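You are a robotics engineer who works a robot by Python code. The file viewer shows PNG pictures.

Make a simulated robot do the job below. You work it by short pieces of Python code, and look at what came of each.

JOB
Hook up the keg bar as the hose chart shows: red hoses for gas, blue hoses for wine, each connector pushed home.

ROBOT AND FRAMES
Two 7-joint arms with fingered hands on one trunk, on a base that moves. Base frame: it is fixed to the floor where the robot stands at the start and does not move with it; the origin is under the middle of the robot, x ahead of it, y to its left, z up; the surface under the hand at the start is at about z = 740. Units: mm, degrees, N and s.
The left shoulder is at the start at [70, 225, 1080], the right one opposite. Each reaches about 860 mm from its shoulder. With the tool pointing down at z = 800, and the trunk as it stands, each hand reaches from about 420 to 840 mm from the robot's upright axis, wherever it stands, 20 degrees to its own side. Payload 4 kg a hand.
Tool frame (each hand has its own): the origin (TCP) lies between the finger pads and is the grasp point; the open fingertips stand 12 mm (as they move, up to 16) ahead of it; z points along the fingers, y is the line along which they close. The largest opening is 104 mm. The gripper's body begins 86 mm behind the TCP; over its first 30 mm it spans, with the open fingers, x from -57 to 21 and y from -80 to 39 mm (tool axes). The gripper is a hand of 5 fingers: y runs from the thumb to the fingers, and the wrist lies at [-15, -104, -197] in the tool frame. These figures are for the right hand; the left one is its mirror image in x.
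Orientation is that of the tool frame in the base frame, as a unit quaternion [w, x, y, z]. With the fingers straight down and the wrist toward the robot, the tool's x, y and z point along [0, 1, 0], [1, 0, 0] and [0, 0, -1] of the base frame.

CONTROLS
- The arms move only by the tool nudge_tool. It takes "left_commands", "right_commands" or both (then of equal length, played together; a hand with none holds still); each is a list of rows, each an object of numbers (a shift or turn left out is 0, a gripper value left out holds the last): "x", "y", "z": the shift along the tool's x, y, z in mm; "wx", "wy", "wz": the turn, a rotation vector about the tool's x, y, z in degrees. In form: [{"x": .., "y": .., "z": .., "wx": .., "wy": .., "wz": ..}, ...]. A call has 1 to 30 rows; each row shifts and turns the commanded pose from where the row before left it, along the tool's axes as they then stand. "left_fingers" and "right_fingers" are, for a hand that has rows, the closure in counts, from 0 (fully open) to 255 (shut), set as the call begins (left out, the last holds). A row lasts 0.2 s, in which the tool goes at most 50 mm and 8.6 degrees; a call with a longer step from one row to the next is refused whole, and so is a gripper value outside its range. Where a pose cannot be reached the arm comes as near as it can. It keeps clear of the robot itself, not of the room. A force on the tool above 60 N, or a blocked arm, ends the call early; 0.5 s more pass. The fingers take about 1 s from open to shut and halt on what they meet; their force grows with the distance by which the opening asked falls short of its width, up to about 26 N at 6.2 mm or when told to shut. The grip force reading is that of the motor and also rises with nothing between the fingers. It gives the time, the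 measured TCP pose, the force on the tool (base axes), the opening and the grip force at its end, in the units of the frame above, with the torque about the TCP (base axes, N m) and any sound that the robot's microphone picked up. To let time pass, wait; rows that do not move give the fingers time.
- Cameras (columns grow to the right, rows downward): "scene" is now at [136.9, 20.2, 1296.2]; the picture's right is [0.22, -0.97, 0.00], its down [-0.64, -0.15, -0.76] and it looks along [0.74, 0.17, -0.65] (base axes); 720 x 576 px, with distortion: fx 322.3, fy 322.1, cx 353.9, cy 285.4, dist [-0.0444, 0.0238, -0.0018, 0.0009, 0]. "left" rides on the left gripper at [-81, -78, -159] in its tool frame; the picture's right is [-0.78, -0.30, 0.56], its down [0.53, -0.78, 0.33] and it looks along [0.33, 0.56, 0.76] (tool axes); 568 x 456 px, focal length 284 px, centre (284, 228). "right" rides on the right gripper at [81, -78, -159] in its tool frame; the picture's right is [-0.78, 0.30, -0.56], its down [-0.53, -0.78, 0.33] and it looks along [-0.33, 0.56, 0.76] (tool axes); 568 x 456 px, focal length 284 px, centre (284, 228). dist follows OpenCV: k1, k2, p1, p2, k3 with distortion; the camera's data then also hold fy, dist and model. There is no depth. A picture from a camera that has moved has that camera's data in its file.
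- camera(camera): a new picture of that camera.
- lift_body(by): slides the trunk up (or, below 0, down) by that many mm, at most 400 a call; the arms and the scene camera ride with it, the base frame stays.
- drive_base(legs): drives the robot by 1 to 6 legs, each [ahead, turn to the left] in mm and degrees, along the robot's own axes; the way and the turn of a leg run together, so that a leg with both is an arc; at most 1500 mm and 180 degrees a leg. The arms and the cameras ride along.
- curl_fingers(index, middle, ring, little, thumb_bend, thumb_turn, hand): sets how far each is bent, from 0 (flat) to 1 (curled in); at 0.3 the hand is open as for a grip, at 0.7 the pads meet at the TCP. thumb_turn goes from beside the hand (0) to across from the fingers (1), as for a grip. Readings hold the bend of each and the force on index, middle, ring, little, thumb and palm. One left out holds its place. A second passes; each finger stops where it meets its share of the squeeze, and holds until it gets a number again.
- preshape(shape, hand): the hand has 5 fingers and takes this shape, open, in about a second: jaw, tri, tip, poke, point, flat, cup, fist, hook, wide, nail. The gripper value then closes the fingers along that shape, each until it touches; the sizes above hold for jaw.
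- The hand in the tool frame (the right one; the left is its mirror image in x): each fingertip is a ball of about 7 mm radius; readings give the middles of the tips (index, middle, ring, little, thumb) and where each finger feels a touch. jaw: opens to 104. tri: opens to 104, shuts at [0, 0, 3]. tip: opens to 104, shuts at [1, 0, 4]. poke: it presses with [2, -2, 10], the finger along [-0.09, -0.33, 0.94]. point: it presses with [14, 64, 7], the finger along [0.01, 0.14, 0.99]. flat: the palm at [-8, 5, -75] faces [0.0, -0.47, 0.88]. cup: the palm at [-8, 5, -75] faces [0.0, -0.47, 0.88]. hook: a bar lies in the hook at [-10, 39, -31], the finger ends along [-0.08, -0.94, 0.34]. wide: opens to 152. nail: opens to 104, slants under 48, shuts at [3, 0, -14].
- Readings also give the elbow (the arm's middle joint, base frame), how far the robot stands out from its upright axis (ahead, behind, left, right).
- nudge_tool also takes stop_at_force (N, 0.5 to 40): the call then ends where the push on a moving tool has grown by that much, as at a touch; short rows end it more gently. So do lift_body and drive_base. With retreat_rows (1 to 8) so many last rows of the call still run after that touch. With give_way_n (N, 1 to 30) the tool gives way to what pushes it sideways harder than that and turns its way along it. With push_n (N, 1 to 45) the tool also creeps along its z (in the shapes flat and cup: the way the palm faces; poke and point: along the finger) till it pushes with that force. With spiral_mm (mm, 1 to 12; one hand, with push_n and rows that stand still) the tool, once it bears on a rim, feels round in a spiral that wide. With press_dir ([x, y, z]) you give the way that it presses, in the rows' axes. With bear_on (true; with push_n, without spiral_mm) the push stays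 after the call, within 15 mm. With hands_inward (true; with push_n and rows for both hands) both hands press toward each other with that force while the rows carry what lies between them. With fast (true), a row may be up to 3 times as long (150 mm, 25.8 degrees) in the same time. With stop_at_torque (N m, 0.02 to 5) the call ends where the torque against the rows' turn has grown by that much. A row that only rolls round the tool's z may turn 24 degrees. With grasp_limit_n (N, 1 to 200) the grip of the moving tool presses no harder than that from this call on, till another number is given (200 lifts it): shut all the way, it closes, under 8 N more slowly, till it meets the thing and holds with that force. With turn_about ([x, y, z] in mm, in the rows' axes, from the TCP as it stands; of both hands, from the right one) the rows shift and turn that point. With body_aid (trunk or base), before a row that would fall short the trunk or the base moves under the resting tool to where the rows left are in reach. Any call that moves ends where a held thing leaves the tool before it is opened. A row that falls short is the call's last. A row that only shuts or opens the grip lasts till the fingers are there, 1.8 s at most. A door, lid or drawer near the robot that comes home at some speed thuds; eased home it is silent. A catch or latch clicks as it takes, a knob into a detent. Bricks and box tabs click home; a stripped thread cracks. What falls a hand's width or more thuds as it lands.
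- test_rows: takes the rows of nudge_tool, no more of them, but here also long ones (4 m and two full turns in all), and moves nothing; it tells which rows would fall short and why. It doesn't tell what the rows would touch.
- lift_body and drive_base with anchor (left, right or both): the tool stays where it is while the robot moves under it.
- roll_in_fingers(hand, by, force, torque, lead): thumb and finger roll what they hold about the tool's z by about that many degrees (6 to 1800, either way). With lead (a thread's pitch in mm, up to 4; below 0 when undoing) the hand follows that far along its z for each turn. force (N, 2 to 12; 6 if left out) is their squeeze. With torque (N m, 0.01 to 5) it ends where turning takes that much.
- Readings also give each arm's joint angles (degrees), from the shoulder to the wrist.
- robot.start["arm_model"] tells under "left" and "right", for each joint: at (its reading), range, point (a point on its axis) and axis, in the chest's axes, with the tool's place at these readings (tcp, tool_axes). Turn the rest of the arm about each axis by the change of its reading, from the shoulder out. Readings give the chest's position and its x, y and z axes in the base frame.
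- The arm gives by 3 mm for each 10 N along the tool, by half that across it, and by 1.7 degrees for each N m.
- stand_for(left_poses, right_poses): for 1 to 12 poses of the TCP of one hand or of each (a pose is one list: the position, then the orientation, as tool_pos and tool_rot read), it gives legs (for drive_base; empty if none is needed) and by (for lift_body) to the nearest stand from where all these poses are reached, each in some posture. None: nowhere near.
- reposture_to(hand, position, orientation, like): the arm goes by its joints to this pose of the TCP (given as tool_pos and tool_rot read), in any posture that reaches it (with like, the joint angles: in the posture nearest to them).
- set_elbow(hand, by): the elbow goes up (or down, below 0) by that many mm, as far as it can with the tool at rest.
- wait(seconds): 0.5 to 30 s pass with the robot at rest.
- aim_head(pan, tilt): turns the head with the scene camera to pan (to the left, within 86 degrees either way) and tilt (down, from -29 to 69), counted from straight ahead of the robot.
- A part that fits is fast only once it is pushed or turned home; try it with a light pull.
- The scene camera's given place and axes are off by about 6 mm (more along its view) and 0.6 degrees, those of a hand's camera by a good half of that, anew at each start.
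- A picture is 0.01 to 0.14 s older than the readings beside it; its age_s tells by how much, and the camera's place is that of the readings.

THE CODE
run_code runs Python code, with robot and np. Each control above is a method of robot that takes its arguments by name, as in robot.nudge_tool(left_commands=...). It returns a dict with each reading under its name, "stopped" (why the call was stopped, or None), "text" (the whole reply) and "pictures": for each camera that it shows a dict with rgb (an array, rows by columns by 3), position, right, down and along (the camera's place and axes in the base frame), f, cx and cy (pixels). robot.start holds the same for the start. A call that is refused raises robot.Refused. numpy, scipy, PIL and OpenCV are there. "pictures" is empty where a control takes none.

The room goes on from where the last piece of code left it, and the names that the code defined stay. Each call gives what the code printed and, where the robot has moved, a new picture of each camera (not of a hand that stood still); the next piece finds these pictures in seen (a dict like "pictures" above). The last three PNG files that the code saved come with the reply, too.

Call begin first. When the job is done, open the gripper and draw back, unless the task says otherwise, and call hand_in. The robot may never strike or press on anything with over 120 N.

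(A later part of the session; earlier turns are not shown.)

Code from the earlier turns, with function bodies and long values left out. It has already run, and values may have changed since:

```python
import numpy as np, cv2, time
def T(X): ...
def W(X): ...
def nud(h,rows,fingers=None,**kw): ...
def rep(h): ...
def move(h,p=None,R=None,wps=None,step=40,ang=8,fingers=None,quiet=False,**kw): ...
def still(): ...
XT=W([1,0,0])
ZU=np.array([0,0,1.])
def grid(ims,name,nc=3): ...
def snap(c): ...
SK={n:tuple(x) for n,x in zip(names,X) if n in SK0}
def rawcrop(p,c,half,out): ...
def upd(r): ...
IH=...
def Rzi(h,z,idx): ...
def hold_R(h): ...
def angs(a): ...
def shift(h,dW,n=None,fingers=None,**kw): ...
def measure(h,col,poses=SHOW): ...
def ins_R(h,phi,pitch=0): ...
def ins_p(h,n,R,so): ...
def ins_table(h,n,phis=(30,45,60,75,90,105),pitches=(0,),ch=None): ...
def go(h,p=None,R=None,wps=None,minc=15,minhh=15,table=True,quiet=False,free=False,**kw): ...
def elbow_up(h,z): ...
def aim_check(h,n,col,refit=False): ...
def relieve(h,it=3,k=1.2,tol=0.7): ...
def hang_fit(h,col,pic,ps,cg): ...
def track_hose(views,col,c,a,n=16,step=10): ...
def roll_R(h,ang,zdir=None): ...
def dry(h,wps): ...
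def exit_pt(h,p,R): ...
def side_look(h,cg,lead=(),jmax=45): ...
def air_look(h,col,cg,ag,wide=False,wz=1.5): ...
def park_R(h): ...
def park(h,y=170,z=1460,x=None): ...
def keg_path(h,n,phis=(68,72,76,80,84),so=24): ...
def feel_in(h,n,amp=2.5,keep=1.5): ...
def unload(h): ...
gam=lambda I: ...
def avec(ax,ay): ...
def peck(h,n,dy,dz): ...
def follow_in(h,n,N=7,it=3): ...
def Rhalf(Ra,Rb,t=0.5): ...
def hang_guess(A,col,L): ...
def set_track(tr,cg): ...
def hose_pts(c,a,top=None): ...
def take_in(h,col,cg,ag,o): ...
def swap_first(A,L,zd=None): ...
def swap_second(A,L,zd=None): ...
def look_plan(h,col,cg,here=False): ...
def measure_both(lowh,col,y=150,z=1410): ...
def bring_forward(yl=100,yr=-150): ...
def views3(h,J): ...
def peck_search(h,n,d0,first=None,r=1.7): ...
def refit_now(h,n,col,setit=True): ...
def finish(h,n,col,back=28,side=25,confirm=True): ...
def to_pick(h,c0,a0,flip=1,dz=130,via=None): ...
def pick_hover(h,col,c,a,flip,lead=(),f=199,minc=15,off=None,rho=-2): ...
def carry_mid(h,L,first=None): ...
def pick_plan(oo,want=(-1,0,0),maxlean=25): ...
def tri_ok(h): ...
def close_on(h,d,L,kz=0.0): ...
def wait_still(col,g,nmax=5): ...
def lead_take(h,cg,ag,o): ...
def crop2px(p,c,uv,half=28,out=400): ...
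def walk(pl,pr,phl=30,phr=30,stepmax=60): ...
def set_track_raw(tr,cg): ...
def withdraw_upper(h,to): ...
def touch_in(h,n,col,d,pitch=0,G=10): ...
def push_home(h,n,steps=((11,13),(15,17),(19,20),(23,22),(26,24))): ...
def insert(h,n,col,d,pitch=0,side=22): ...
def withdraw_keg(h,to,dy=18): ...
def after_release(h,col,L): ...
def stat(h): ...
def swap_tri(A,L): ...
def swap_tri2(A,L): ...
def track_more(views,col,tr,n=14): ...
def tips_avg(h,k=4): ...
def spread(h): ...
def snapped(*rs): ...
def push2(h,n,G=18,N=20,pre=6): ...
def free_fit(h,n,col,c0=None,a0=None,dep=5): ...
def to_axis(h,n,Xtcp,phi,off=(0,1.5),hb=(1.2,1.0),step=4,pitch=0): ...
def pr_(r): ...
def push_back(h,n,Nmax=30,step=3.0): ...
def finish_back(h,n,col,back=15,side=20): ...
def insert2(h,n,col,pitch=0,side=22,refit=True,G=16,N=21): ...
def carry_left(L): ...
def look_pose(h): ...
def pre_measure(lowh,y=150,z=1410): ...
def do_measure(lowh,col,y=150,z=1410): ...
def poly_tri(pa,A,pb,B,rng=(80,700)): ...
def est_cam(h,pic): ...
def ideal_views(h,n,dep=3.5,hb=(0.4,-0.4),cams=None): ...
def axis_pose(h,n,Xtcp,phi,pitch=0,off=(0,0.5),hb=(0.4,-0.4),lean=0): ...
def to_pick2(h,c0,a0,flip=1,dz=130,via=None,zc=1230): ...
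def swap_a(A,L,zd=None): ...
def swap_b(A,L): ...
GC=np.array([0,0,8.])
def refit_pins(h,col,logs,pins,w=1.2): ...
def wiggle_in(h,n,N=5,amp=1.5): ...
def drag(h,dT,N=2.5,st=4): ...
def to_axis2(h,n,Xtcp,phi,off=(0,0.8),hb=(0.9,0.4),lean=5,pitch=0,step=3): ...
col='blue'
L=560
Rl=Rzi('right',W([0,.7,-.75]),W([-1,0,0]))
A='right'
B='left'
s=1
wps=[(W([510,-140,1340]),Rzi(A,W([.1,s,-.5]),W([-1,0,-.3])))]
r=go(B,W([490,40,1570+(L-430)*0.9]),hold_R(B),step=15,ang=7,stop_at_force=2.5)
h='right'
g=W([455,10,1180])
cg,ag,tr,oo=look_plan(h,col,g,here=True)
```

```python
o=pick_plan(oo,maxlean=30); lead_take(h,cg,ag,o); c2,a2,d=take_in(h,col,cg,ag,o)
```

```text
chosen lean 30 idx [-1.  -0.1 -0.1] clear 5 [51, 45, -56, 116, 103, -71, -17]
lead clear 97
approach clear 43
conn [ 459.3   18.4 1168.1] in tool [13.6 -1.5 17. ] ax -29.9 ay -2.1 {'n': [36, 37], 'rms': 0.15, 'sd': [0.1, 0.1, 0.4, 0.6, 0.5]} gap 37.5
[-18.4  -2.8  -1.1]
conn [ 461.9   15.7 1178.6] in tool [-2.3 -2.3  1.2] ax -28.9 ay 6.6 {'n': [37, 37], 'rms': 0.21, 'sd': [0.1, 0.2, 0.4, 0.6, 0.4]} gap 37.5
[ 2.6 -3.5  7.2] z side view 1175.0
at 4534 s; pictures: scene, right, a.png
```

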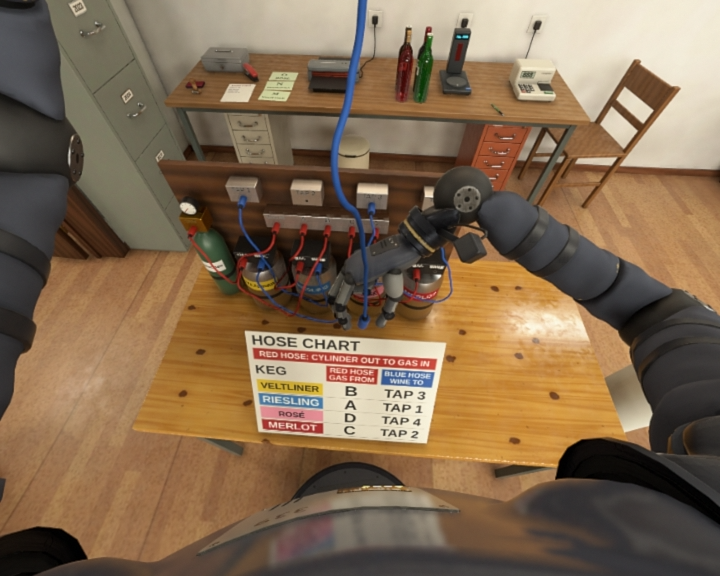

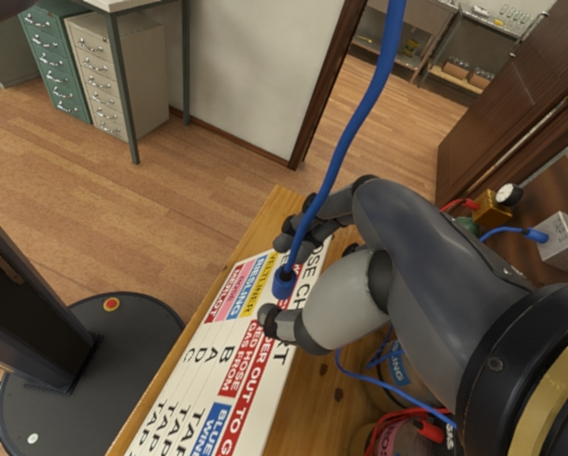

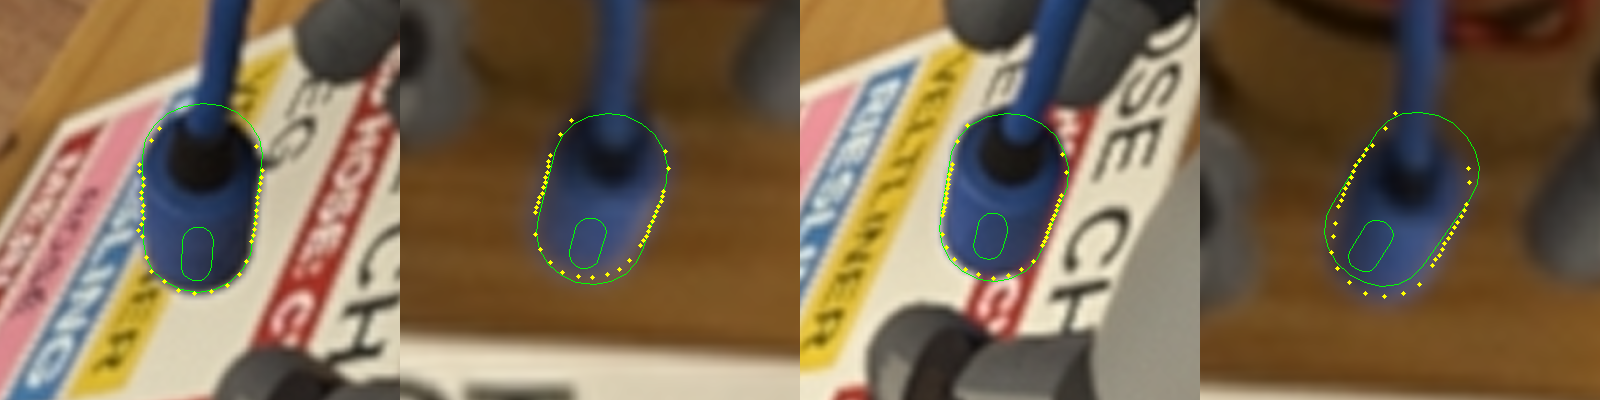

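```python
rep('left')
c2,a2,d,ims=air_look(h,col,cg,ag,wz=8); print(T(d)); grid(ims,'a.png')
```

```text
left T [ 485.1  -26.6 1730.9] F [ 0.3 -0.5 -1. ] gap 8.3 ff [4.9, 3.4, 0.1, 0.0, 6.6, 0.0] q [95, 3, -26, 82, 127, -70, -106] elbT [ 437.7  315.1 1466.8]
conn [ 460.6   16.4 1175.3] in tool [-2.4 -1.9  4.8] ax -28.7 ay 6.6 {'n': [37, 37], 'rms': 0.2, 'sd': [0.1, 0.1, 0.3, 0.7, 0.4]} gap 37.5
[ 1.3 -2.8  3.9]
at 4538 s; pictures: scene, a.png
```

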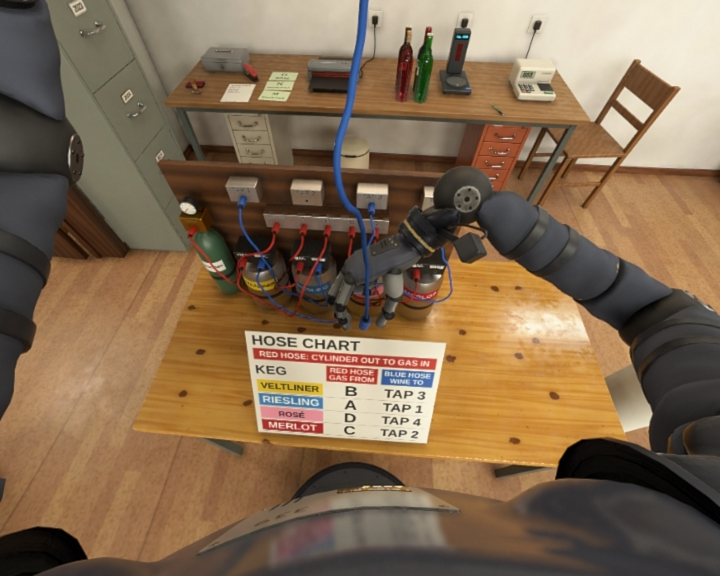

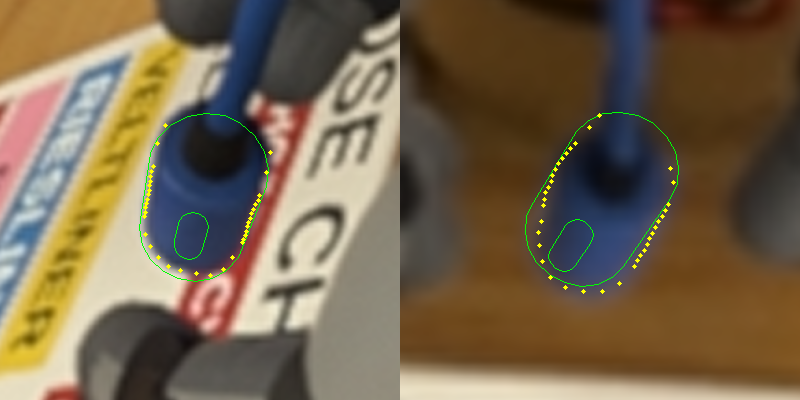

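```python
shift(h,W([1.0,-1.8,3.9]),n=2); upd(robot.wait(seconds=1.5))
c2,a2,d,ims=air_look(h,col,cg,ag,wz=8); print(T(d)); grid(ims,'a.png')
```

```text
conn [ 459.3   16.8 1175. ] in tool [-1.7  0.5 10. ] ax -28.4 ay 2.2 {'n': [37, 37], 'rms': 0.14, 'sd': [0.1, 0.1, 0.1, 0.5, 0.3]} gap 37.5
[-1.5  0.2 -0.4]
at 4543 s; pictures: scene, right, a.png
```

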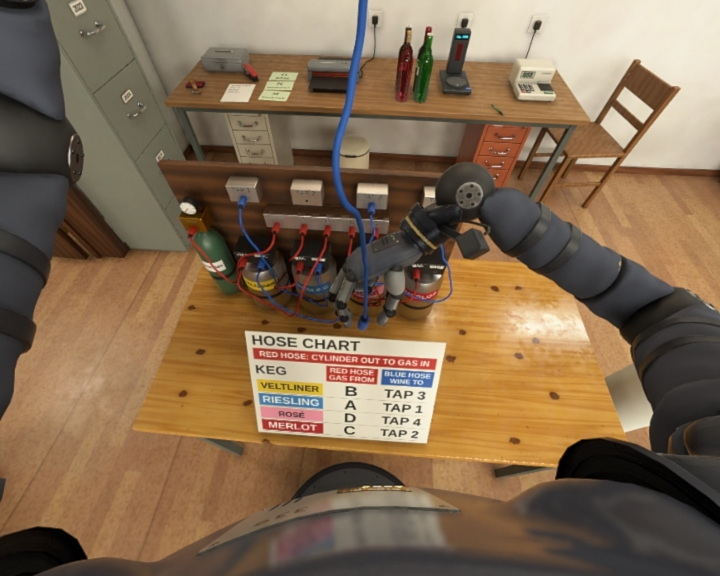

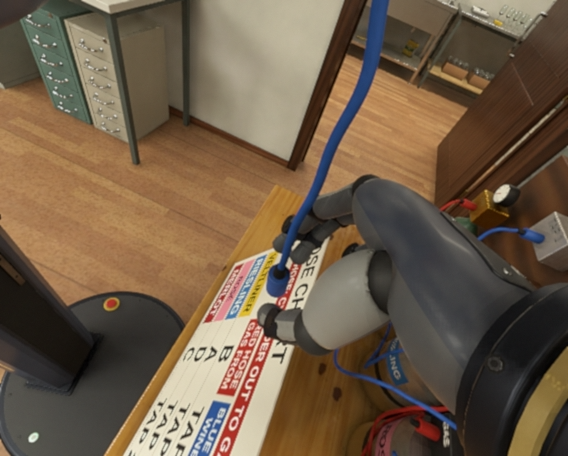

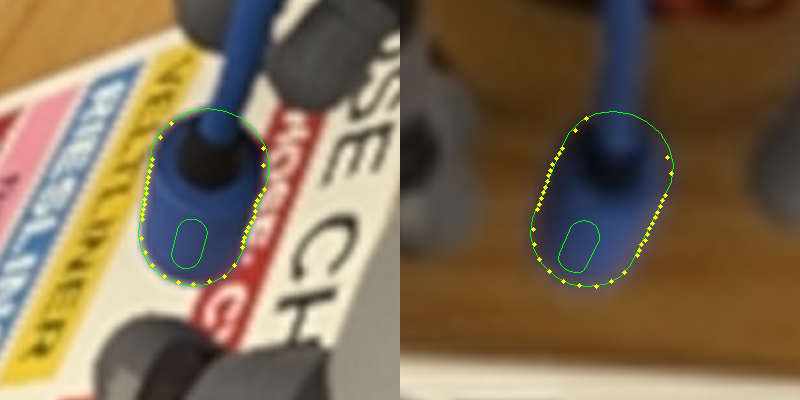

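```python
ok=close_on(h,d*0.5,L,1.0); tips_avg(h); tips_avg('left')
```

```text
closed gap 8.9 [4.1, 2.3, 0.1, 0.0, 5.2, 0.0] [[8.4, 10.5, 4.5], [-9.1, 10.8, 3.8], [-0.7, -13.7, 2.9]]
tri ok True
tips avg [[8.4, 10.5, 4.5], [-9.6, 9.5, 4.6], [-0.7, -13.7, 2.9]]
tips avg [[-8.4, 10.2, 4.5], [9.1, 8.4, 4.2], [-0.1, -13.5, 3.1]]
at 4553 s; pictures: scene, right, a.png
```

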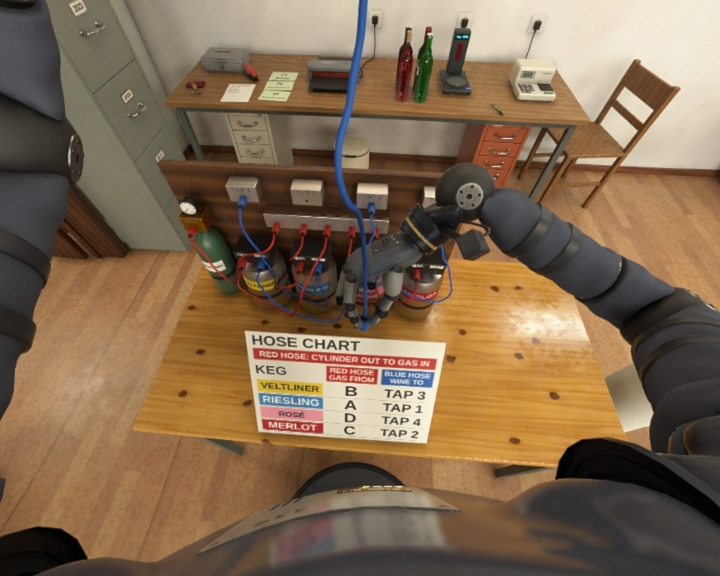

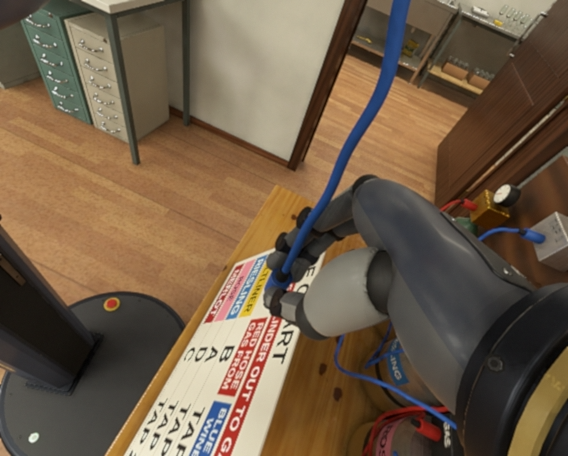

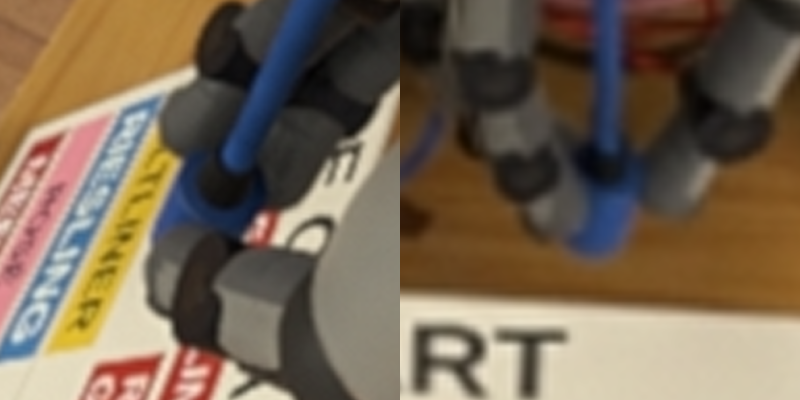

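```python
go('left',W([460,0,1690]),step=20,quiet=True)
pre_measure('right',y=170); rep('left'); rep('right'); upd(robot.aim_head(pan=-8,tilt=45))
```

```text
left T [ 559.   171.1 1411.1] F [-0.1 -0.6  0.1] gap 7.8 ff [4.9, 2.4, 0.1, 0.1, 6.0, 0.0] q [41, 42, -19, 123, 105, -58, -126] elbT [ 247.3  483.9 1240.6]
right T [ 478.6  -38.1 1330.3] F [ 0.2  0.7 -0.1] gap 8.6 ff [4.2, 3.9, 0.1, 0.1, 6.8, 0.0] q [12, 52, -7, 124, 138, -57, -53] elbT [ 330.4 -446.7 1228.5]
at 4563 s; pictures: scene, right, left
```

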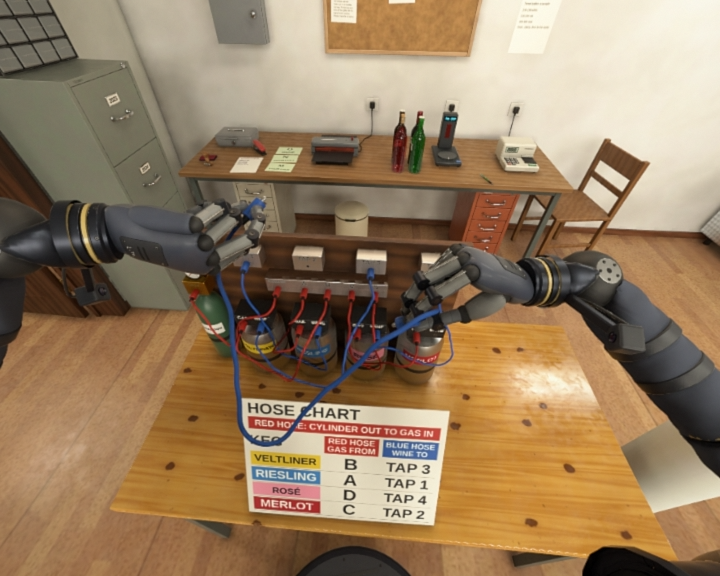

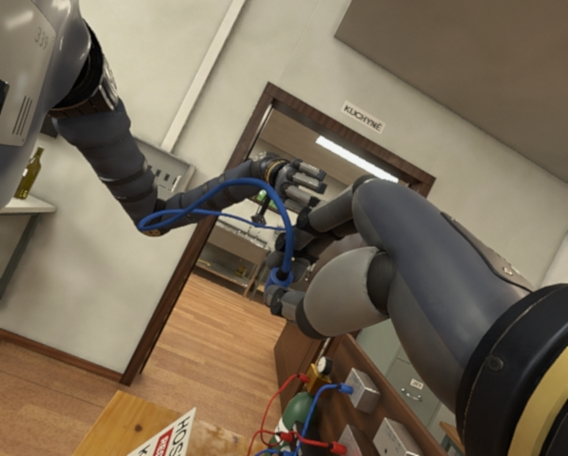

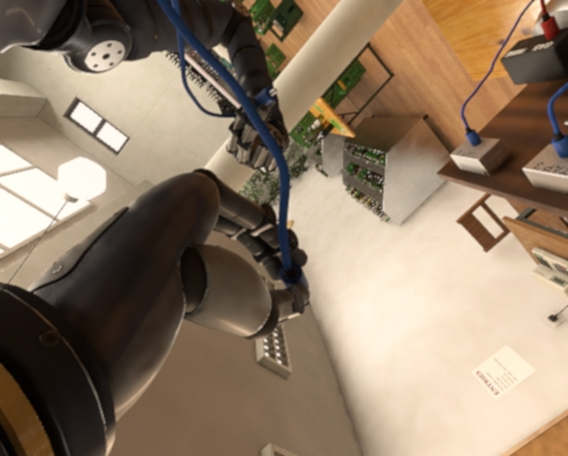

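```python
do_measure('right',col,y=170)
for x_ in IH: print(x_,IH[x_][0],angs(IH[x_][1]))
```

```text
right t 4572.2 [-2. -1.  9.] ax -21.6 ay -6.3 {'n': [14, 16, 11], 'rms': 0.32, 'sd': [0.1, 0.2, 0.2, 1.5, 0.5]} gap 7.3 [2.9, 3.8, 0.0, 0.0, 6.5, 0.1] [[9.0, 9.4, 3.2], [-9.5, 9.5, 4.5], [-0.3, -12.9, 3.5]]
left t 4590.4 [-0.4 -0.5 10.4] ax 13.9 ay -0.6 {'n': [18, 17], 'rms': 0.07, 'sd': [0.1, 0.1, 0.1, 0.9, 0.9]} gap 8.8 [4.1, 3.8, 0.0, 0.1, 6.2, 0.0] [[-8.4, 10.2, 4.5], [8.2, 9.4, 3.0], [-0.6, -12.7, 2.4]]
right [-2. -1.  9.] ax -21.6 ay -6.3
left [-0.4 -0.5 10.4] ax 13.9 ay -0.6
at 4591 s; pictures: scene, right, left, a.png
```

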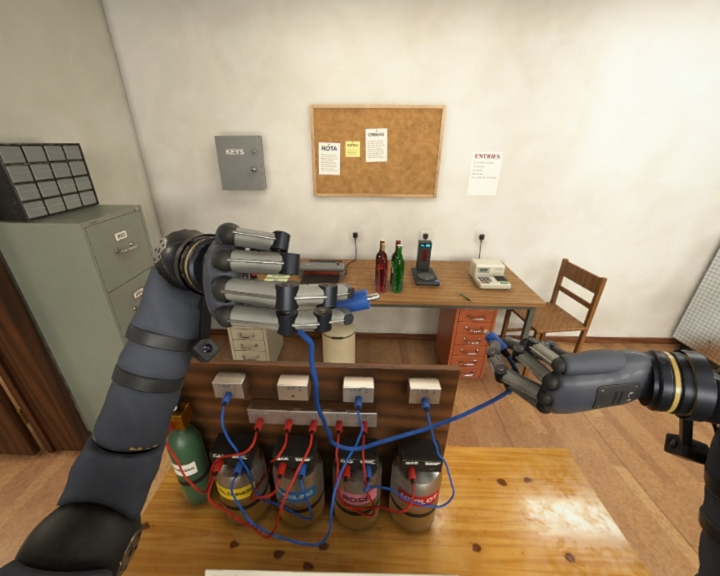

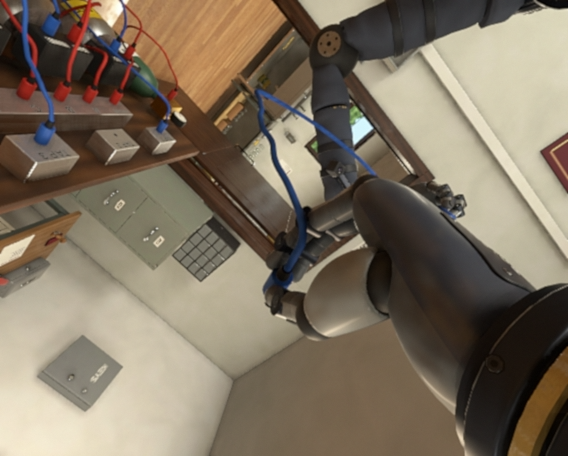

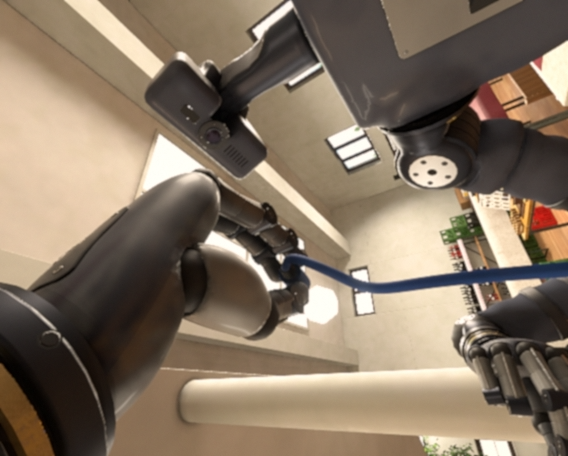

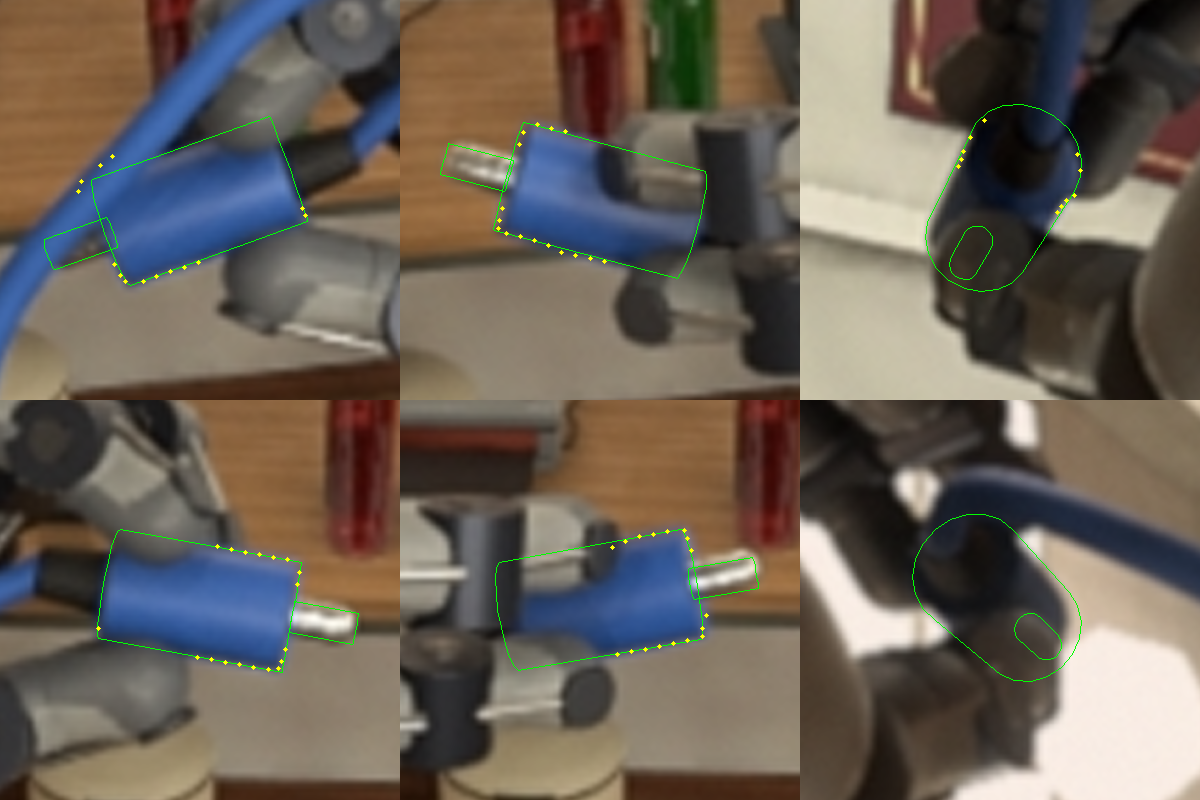

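```python
IH['left']=(np.array([-0.2,-0.5,10.4]),avec(15,-0.6))
park('left',110,1450); park('right',110,1440); park('left',120,1300)
ims=measure('right',col); grid(ims,'a.png')
```

```text
right t 4611.1 [-1.2 -1.5  9.9] ax -15.1 ay -5.8 {'n': [19, 16, 8], 'rms': 0.22, 'sd': [0.1, 0.1, 0.1, 0.8, 0.5]} gap 9.4 [4.0, 3.7, 0.1, 0.1, 6.6, 0.1] [[8.6, 10.4, 4.0], [-8.4, 9.4, 4.4], [0.2, -13.7, 2.7]]
at 4611 s; pictures: scene, right, left, a.png
```

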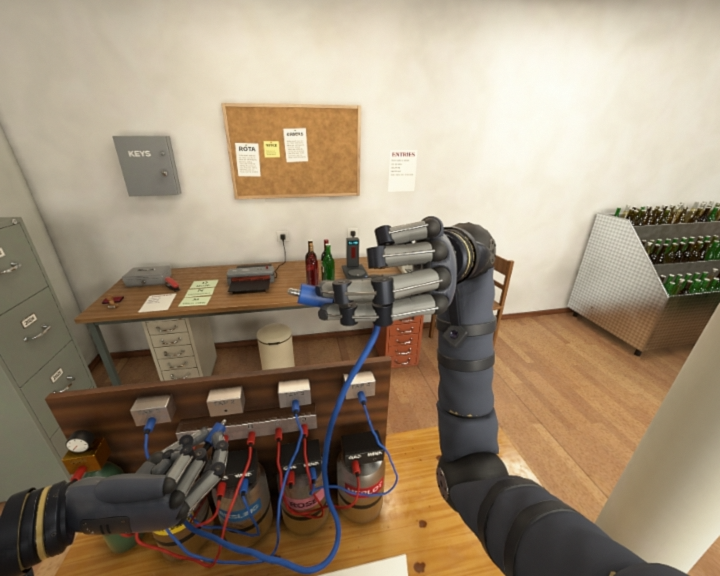

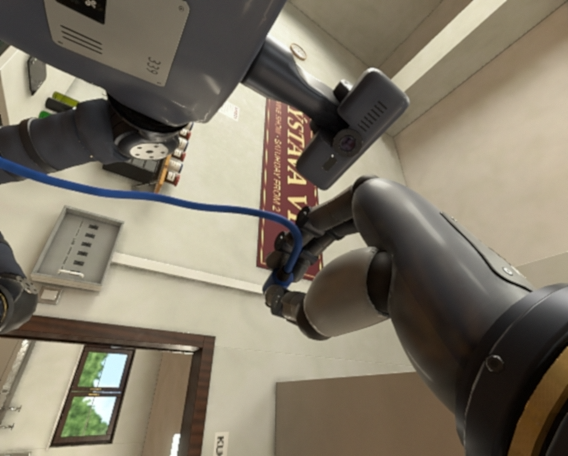

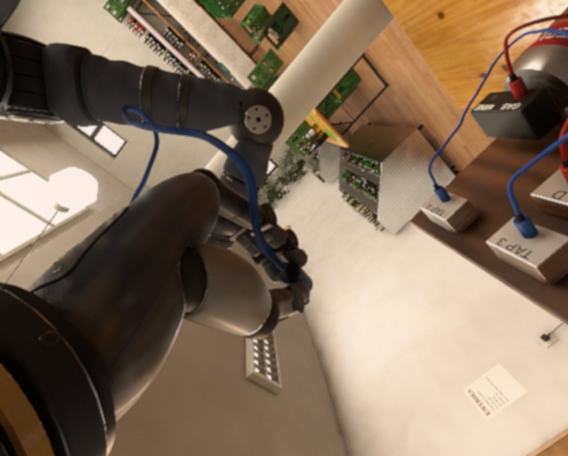

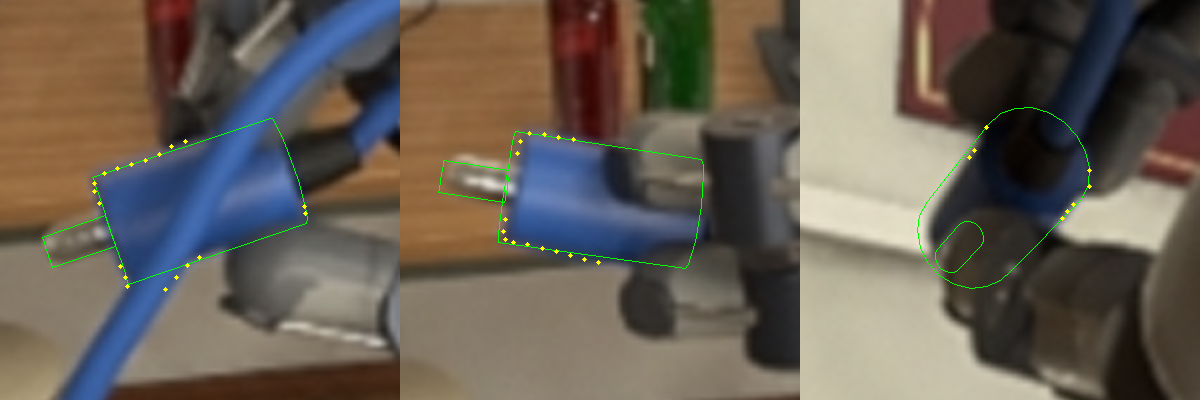

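```python
IH['right']=(np.array([-1.3,-1.5,9.6]),avec(-17.5,-5.5))
park('left',170,1400); park('right',150,1450); bring_forward(yl=130,yr=-170)
ins_table('left','T2',phis=(20,35,50)); ins_table('right','Mew',phis=(60,68,76,84,92),pitches=(2,))
```

```text
left T [ 660.3  129.8 1379.3] F [-0.6 -0.4 -0.8] gap 7.0 ff [4.6, 3.8, 0.0, 0.1, 6.6, 0.0] q [71, 28, -54, 118, 48, -72, -70] elbT [ 369.3  437.6 1333.5]
right T [ 670.1 -168.  1381.9] F [-0.1  0.   0.2] gap 9.4 ff [3.9, 3.3, 0.0, 0.0, 6.1, 0.1] q [43, 64, -15, 133, 65, -76, -74] elbT [ 392.1 -469.8 1323. ]
left T [ 659.   130.5 1289. ] F [ 0.5 -0.5  0.4] gap 6.6 ff [4.6, 3.7, 0.1, 0.0, 6.6, 0.0] q [71, 29, -55, 118, 48, -71, -70] elbT [ 366.1  437.6 1244.4]
right T [ 670.4 -168.8 1291.3] F [-0.5 -0.4  0.1] gap 9.4 ff [4.0, 3.3, 0.0, 0.1, 6.1, 0.0] q [42, 64, -15, 133, 65, -75, -74] elbT [ 391.  -467.  1234.1]
T2 left 20 0 {'taps': 9, 'manif': 33} m 26 arm 100 self 55 [34, 4, -20, 92, 39, -59, -119]
T2 left 35 0 {'taps': 9, 'manif': 31} m 26 arm 108 self 59 [36, 3, -25, 93, 28, -65, -120]
T2 left 50 0 {'taps': 9, 'manif': 29, 'plugs': 35} m 25 arm 110 self 61 [38, 3, -30, 93, 18, -71, -122]
Mew right 60 2 {'heads': 10, 'kegs': 15, 'chart': 28, 'plugs': 2} m 33 arm 56 self 157 [16, 43, -38, 111, 12, -63, -90]
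Mew right 68 2 {'heads': 10, 'kegs': 14, 'chart': 26, 'plugs': 2} m 33 arm 54 self 166 [26, 46, -52, 110, 10, -69, -84]
Mew right 76 2 {'heads': 10, 'kegs': 12, 'chart': 22, 'plugs': 2} m 35 arm 49 self 165 [33, 45, -61, 109, 8, -75, -84]
Mew right 84 2 {'heads': 10, 'kegs': 11, 'chart': 16, 'plugs': 2} m 33 arm 42 self 157 [33, 42, -62, 107, 4, -81, -88]
Mew right 92 2 {'heads': 10, 'kegs': 11, 'chart': 8, 'plugs': 2} m 28 arm 33 self 149 [34, 39, -64, 104, 1, -87, -93]
at 4626 s; pictures: scene, right, left
```

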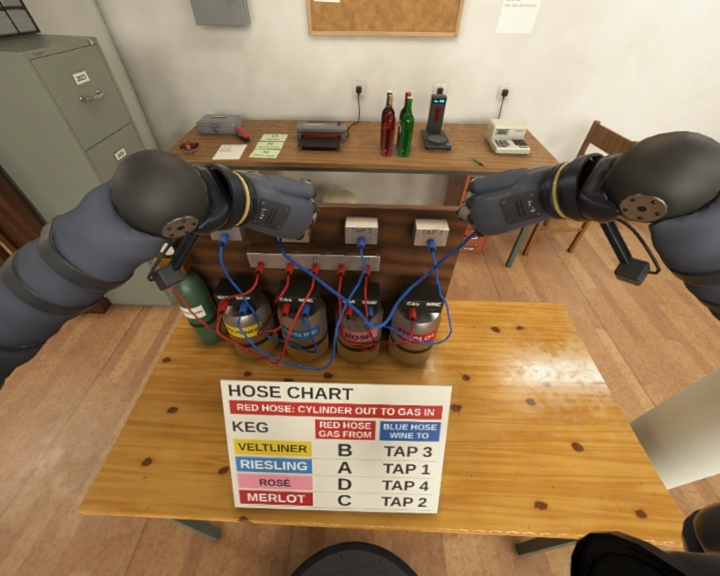

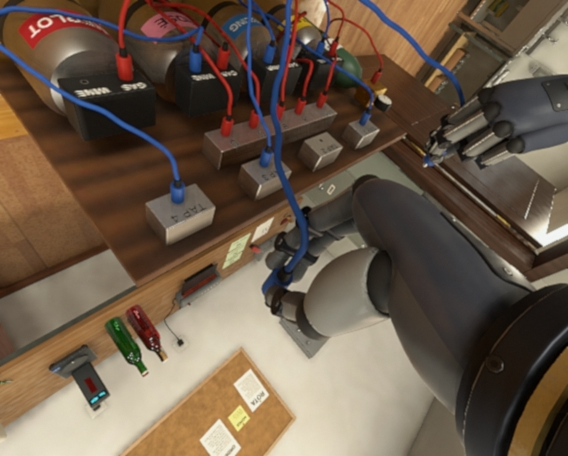

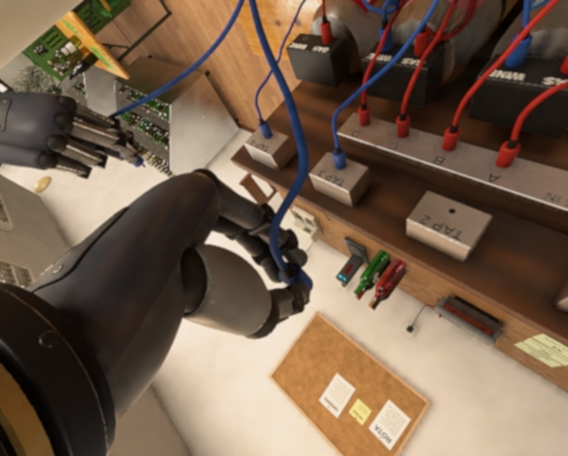

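```python
go('right',W([690,-150,1250]),ins_R('right',30),step=20,quiet=True)
h='left'; n='T2'; R=ins_R(h,35); elbow_up(h,1200)
r=go(h,wps=[(ins_p(h,n,R,60)+ZU*45,R),(ins_p(h,n,R,26),R)],minc=8,step=10,stop_at_force=4); print(r['stopped'])
d,J=aim_check(h,n,col); views3(h,J)
```

```text
left T [ 740.1  165.8 1118.1] F [-0.3  0.4 -0.8] gap 7.0 ff [5.5, 4.8, 0.0, 0.0, 7.3, 0.0] q [58, 29, -64, 99, 38, -48, -83] elbT [ 338.7  431.2 1180.4]
None
own refit dc [-0.3 -0.   0.1] ax 12.1 ay -0.6 (was ax 15.0 ay -0.6) {'n': [15], 'rms': 0.08, 'sd': [0.3, 0.2, 0.4, 0.7, 0.6]}
hole score 0.88 seen offset (right,up) -0.1 -0.1 | tip->hole T [25.4  0.9 -0.9] | axis yaw -0.3 pitch up -0.2
at 4640 s; pictures: scene, right, left, a.png
```

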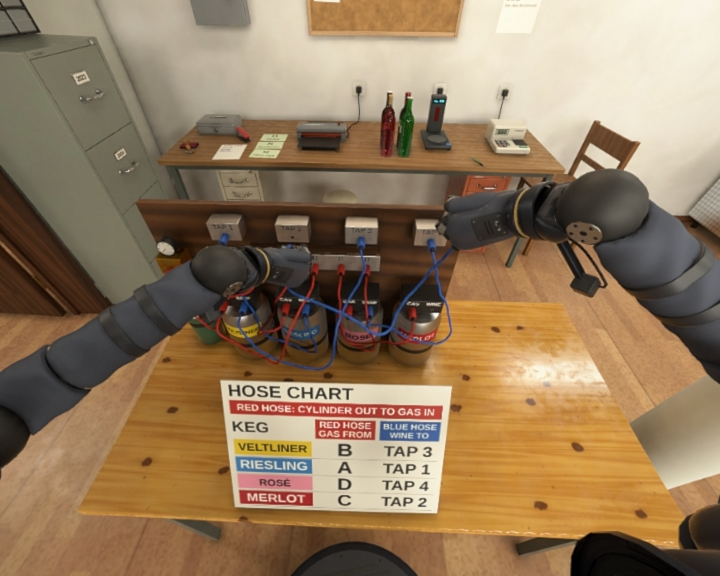

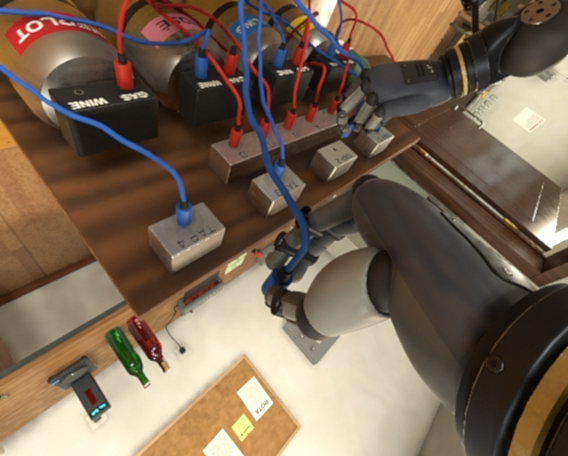

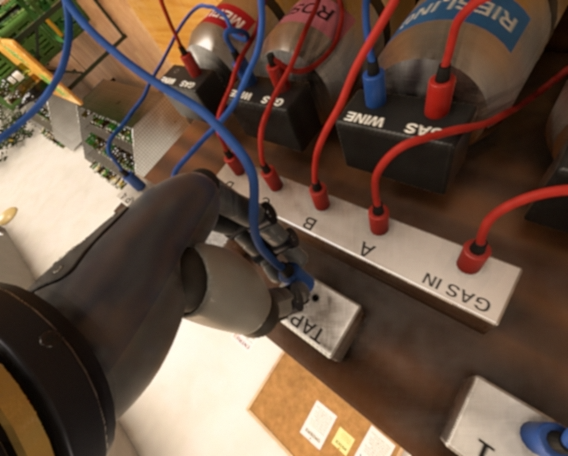

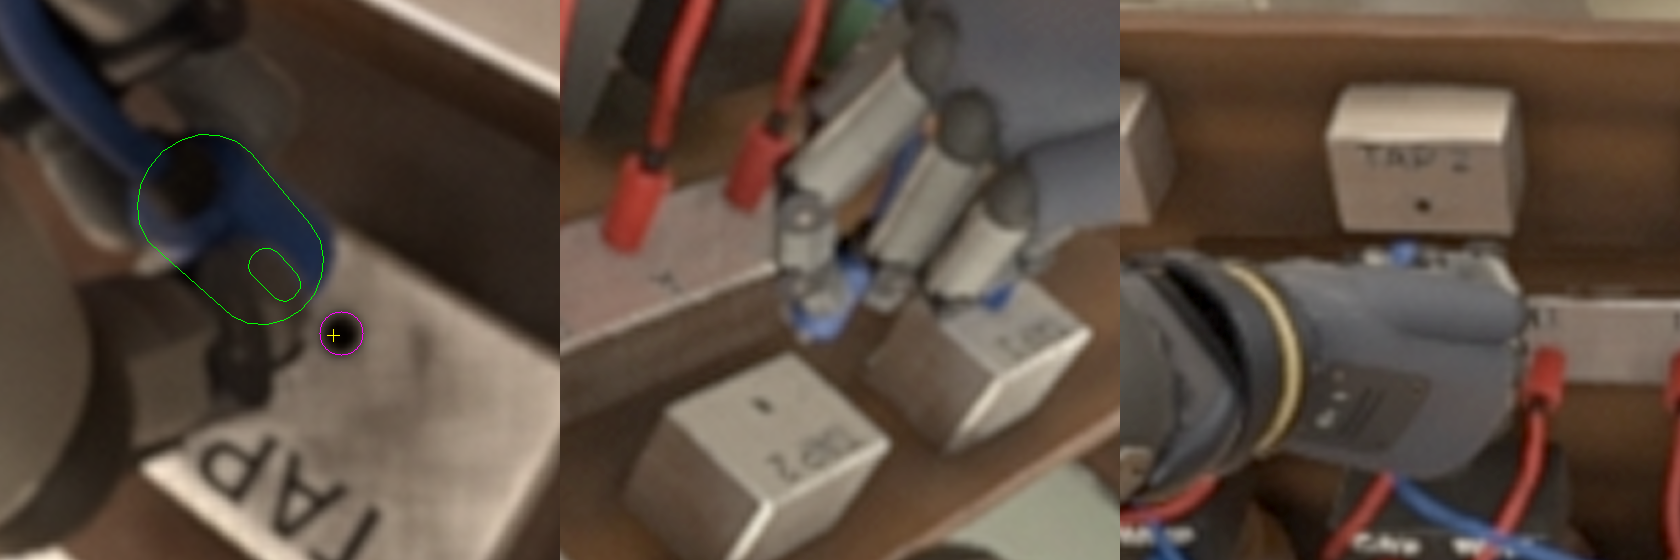

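```python
ok,dd=insert2(h,n,col,0,side=20)
```

```text
own refit dc [-0.3 -0.1  0.1] ax 13.1 ay -1.0 (was ax 15.0 ay -0.6) {'n': [14], 'rms': 0.09, 'sd': [0.3, 0.3, 0.4, 0.7, 0.6]}
hole score 0.87 seen offset (right,up) -0.1 -0.1 | tip->hole T [25.3  0.  -0.3] | axis yaw 1.1 pitch up -1.5
own refit dc [-0.2  0.   0. ] ax 11.8 ay -1.1 (was ax 13.1 ay -1.0) {'n': [15], 'rms': 0.07, 'sd': [0.3, 0.2, 0.4, 0.7, 0.6]}
hole score 0.45 seen offset (right,up) -1.1 -0.1 | tip->hole T [11.7 -1.3 -0.5] | axis yaw 0.4 pitch up 0.2
STOPPED: stopped in row 9 (left hand): the force on the tool changed by as much as was asked; the commanded pose now li
T2 tip rel hole [ 4.  -0.8 -0.7] F [-3.9 -2.   0.5] gap 6.8 [8.2, 7.6, 0.1, 0.0, 10.6, 0.0]
T2 tip rel hole [ 4.8 -1.1  1.3] F [-6.1 -0.6  0.3] gap 7.0 [8.7, 6.8, 0.0, 0.1, 11.5, 0.0]
T2 tip rel hole [ 5.  -1.2  0.4] F [-5.1  0.4 -0.3] gap 5.9 [12.0, 10.9, 0.1, 0.0, 16.3, 0.1]
spread 17.6
T2 tip rel hole [ 6.3 -1.6  0.9] F [-14.6   0.4   1. ] gap 6.6 [10.8, 9.0, 0.1, 0.0, 18.7, 0.0]
  spread 18.0 [[-9.0, 10.5, 4.3], [9.0, 8.0, 3.2], [-0.8, -11.4, 1.8]]
T2 tip rel hole [ 6.6 -2.7  1.5] F [-17.5  -0.4   0.5] gap 8.3 [12.1, 9.2, 0.0, 0.1, 19.9, 0.0]
  spread 17.8 [[-8.8, 10.7, 3.7], [9.0, 8.0, 3.2], [-0.8, -11.4, 1.8]]
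T2 tip rel hole [ 5.7 -2.1  1.4] F [-8.5 -1.   0.9] gap 6.2 [8.3, 7.9, 0.0, 0.0, 13.6, 0.0]
snap False
refit [-1.2  0.6 10.3] ax 10.8 ay -2.6 {'n': [17], 'rms': 0.15, 'sd': [0.3, 0.4, 0.6, 1.1, 0.7]} | axis yaw,pitch [ 2.6 -1. ] tip [ 5.4 -2.3 -0.2]
at 4663 s; pictures: scene, left, a.png
```

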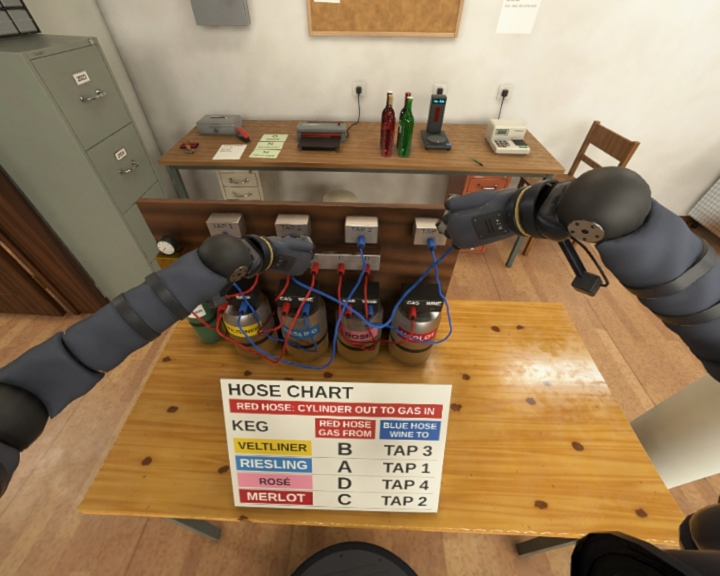

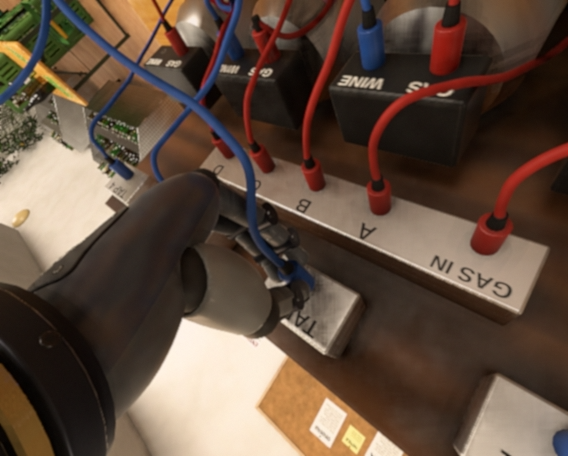

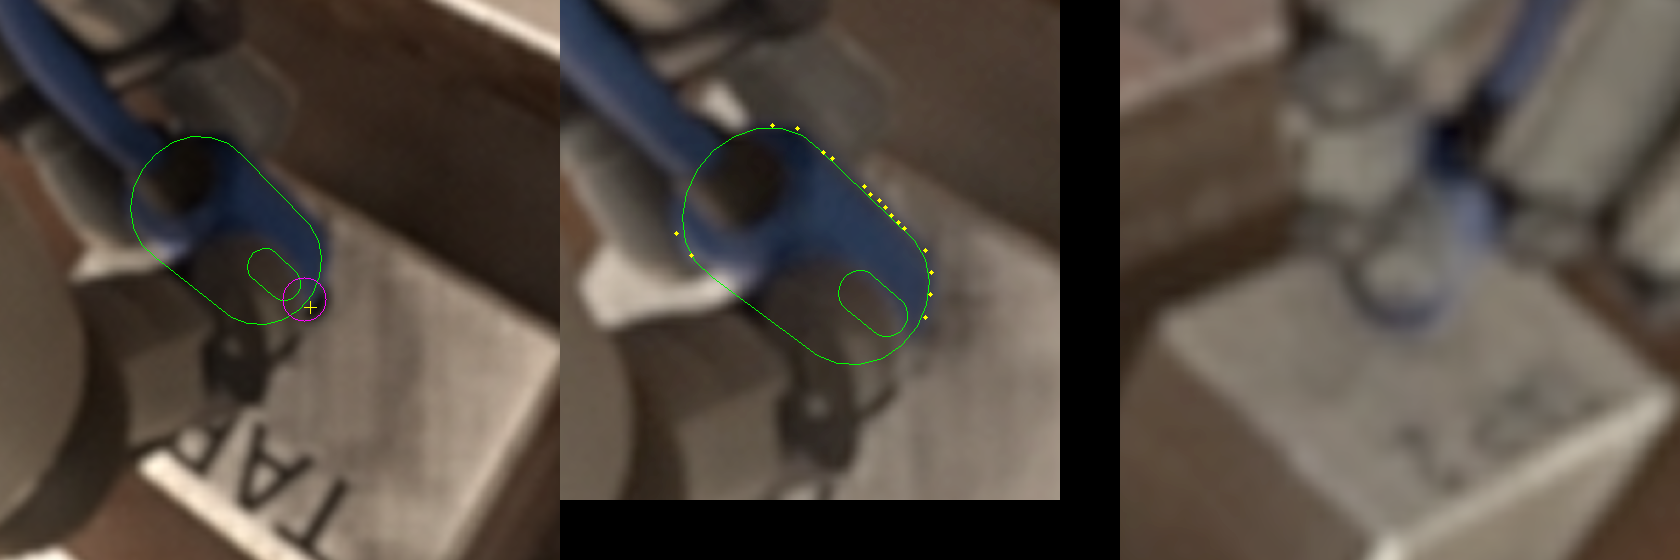

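```python
ok=push2(h,n,G=17,N=27); print('snap',ok)
if ok: nud(h,[{}],fingers=255,grasp_limit_n=12); finish(h,n,col,28,20,confirm=False)
else: grid([refit_now(h,n,col,False)]+ideal_views(h,n,5,(0.1,0),cams=['left','right']),'a.png',3)
```

```text
T2 tip rel hole [ 5.7 -1.2  1.9] F [-6.9 -0.4  0.1] gap 5.5 [11.3, 9.2, 0.1, 0.1, 17.6, 0.0]
spread 18.7
T2 tip rel hole [ 6.4 -1.   1.1] F [-18.3   0.2   0.5] gap 5.7 [12.6, 9.0, 0.1, 0.0, 20.6, 0.0]
  spread 18.7 [[-8.9, 10.4, 5.2], [9.8, 7.9, 4.5], [-1.5, -10.5, 1.7]]
T2 tip rel hole [ 7.6 -1.1  2.7] F [-23.3   1.4   1.8] gap 6.1 [14.1, 8.3, 0.0, 0.1, 23.1, 0.0]
  spread 18.8 [[-9.0, 11.4, 4.9], [9.8, 6.2, 2.7], [-1.1, -9.2, 2.3]]
T2 tip rel hole [ 7.9 -0.5  2.6] F [-7.8  0.1  0.9] gap 6.6 [10.6, 8.1, 0.1, 0.0, 13.6, 0.1]
snap False
refit [-1.6  3.1 10.2] ax 11.0 ay -4.4 {'n': [15], 'rms': 0.05, 'sd': [0.3, 0.4, 0.7, 1.4, 0.8]} | axis yaw,pitch [3.9 0.1] tip [ 6.9 -2.1  0.1]
at 4677 s; pictures: scene, a.png
```

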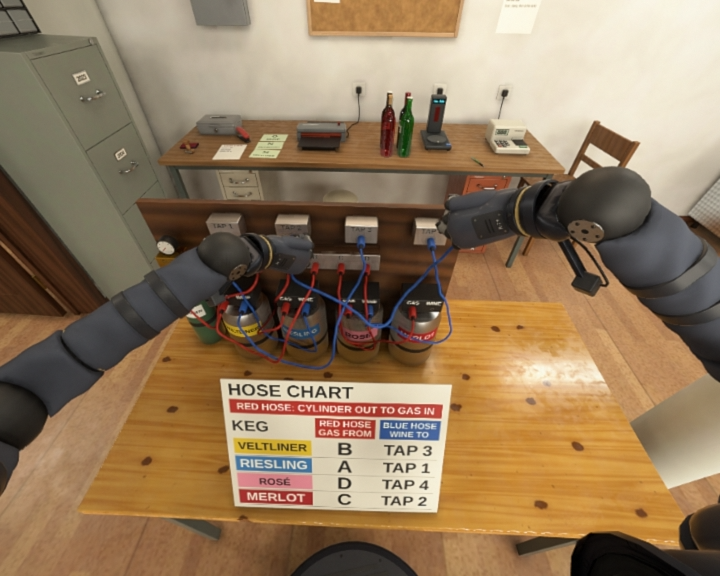

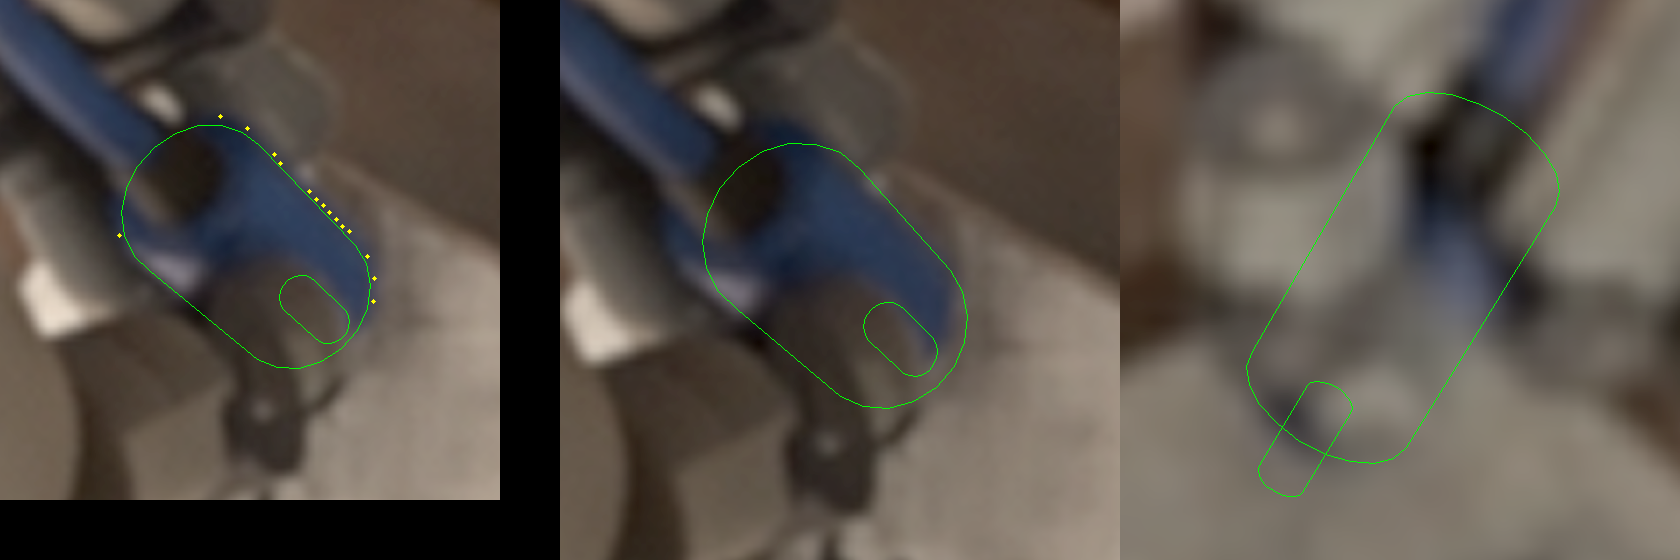

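```python
unload(h); relieve(h,3)
nud(h,[{}]*4,fingers=198); rep(h)
still(); c,a,I0=free_fit(h,n,col,dep=4.5)
grid([I0,gam(rawcrop(snap('right'),W(SK[n])-XT*20,45,500)),gam(rawcrop(snap('scene'),W(SK[n])-XT*20,45,500))],'a.png')
```

```text
left T [ 773.2  164.  1122.1] F [-0.5  0.3  0. ] gap 22.7 ff [0.0, 0.0, 0.0, 0.0, 0.1, 0.0] q [60, 26, -65, 91, 42, -44, -89] elbT [ 352.2  418.  1187.7]
free fit c [-4.8  2.9  8.5] ax 11.2 ay -7.5 {'n': [21], 'rms': 0.12, 'sd': [1.2, 1.3, 2.7, 1.5, 0.7]} | axis yaw,pitch [6.4 2. ] tip [ 4.3  0.3 -0. ]
at 4687 s; pictures: scene, left, a.png
```

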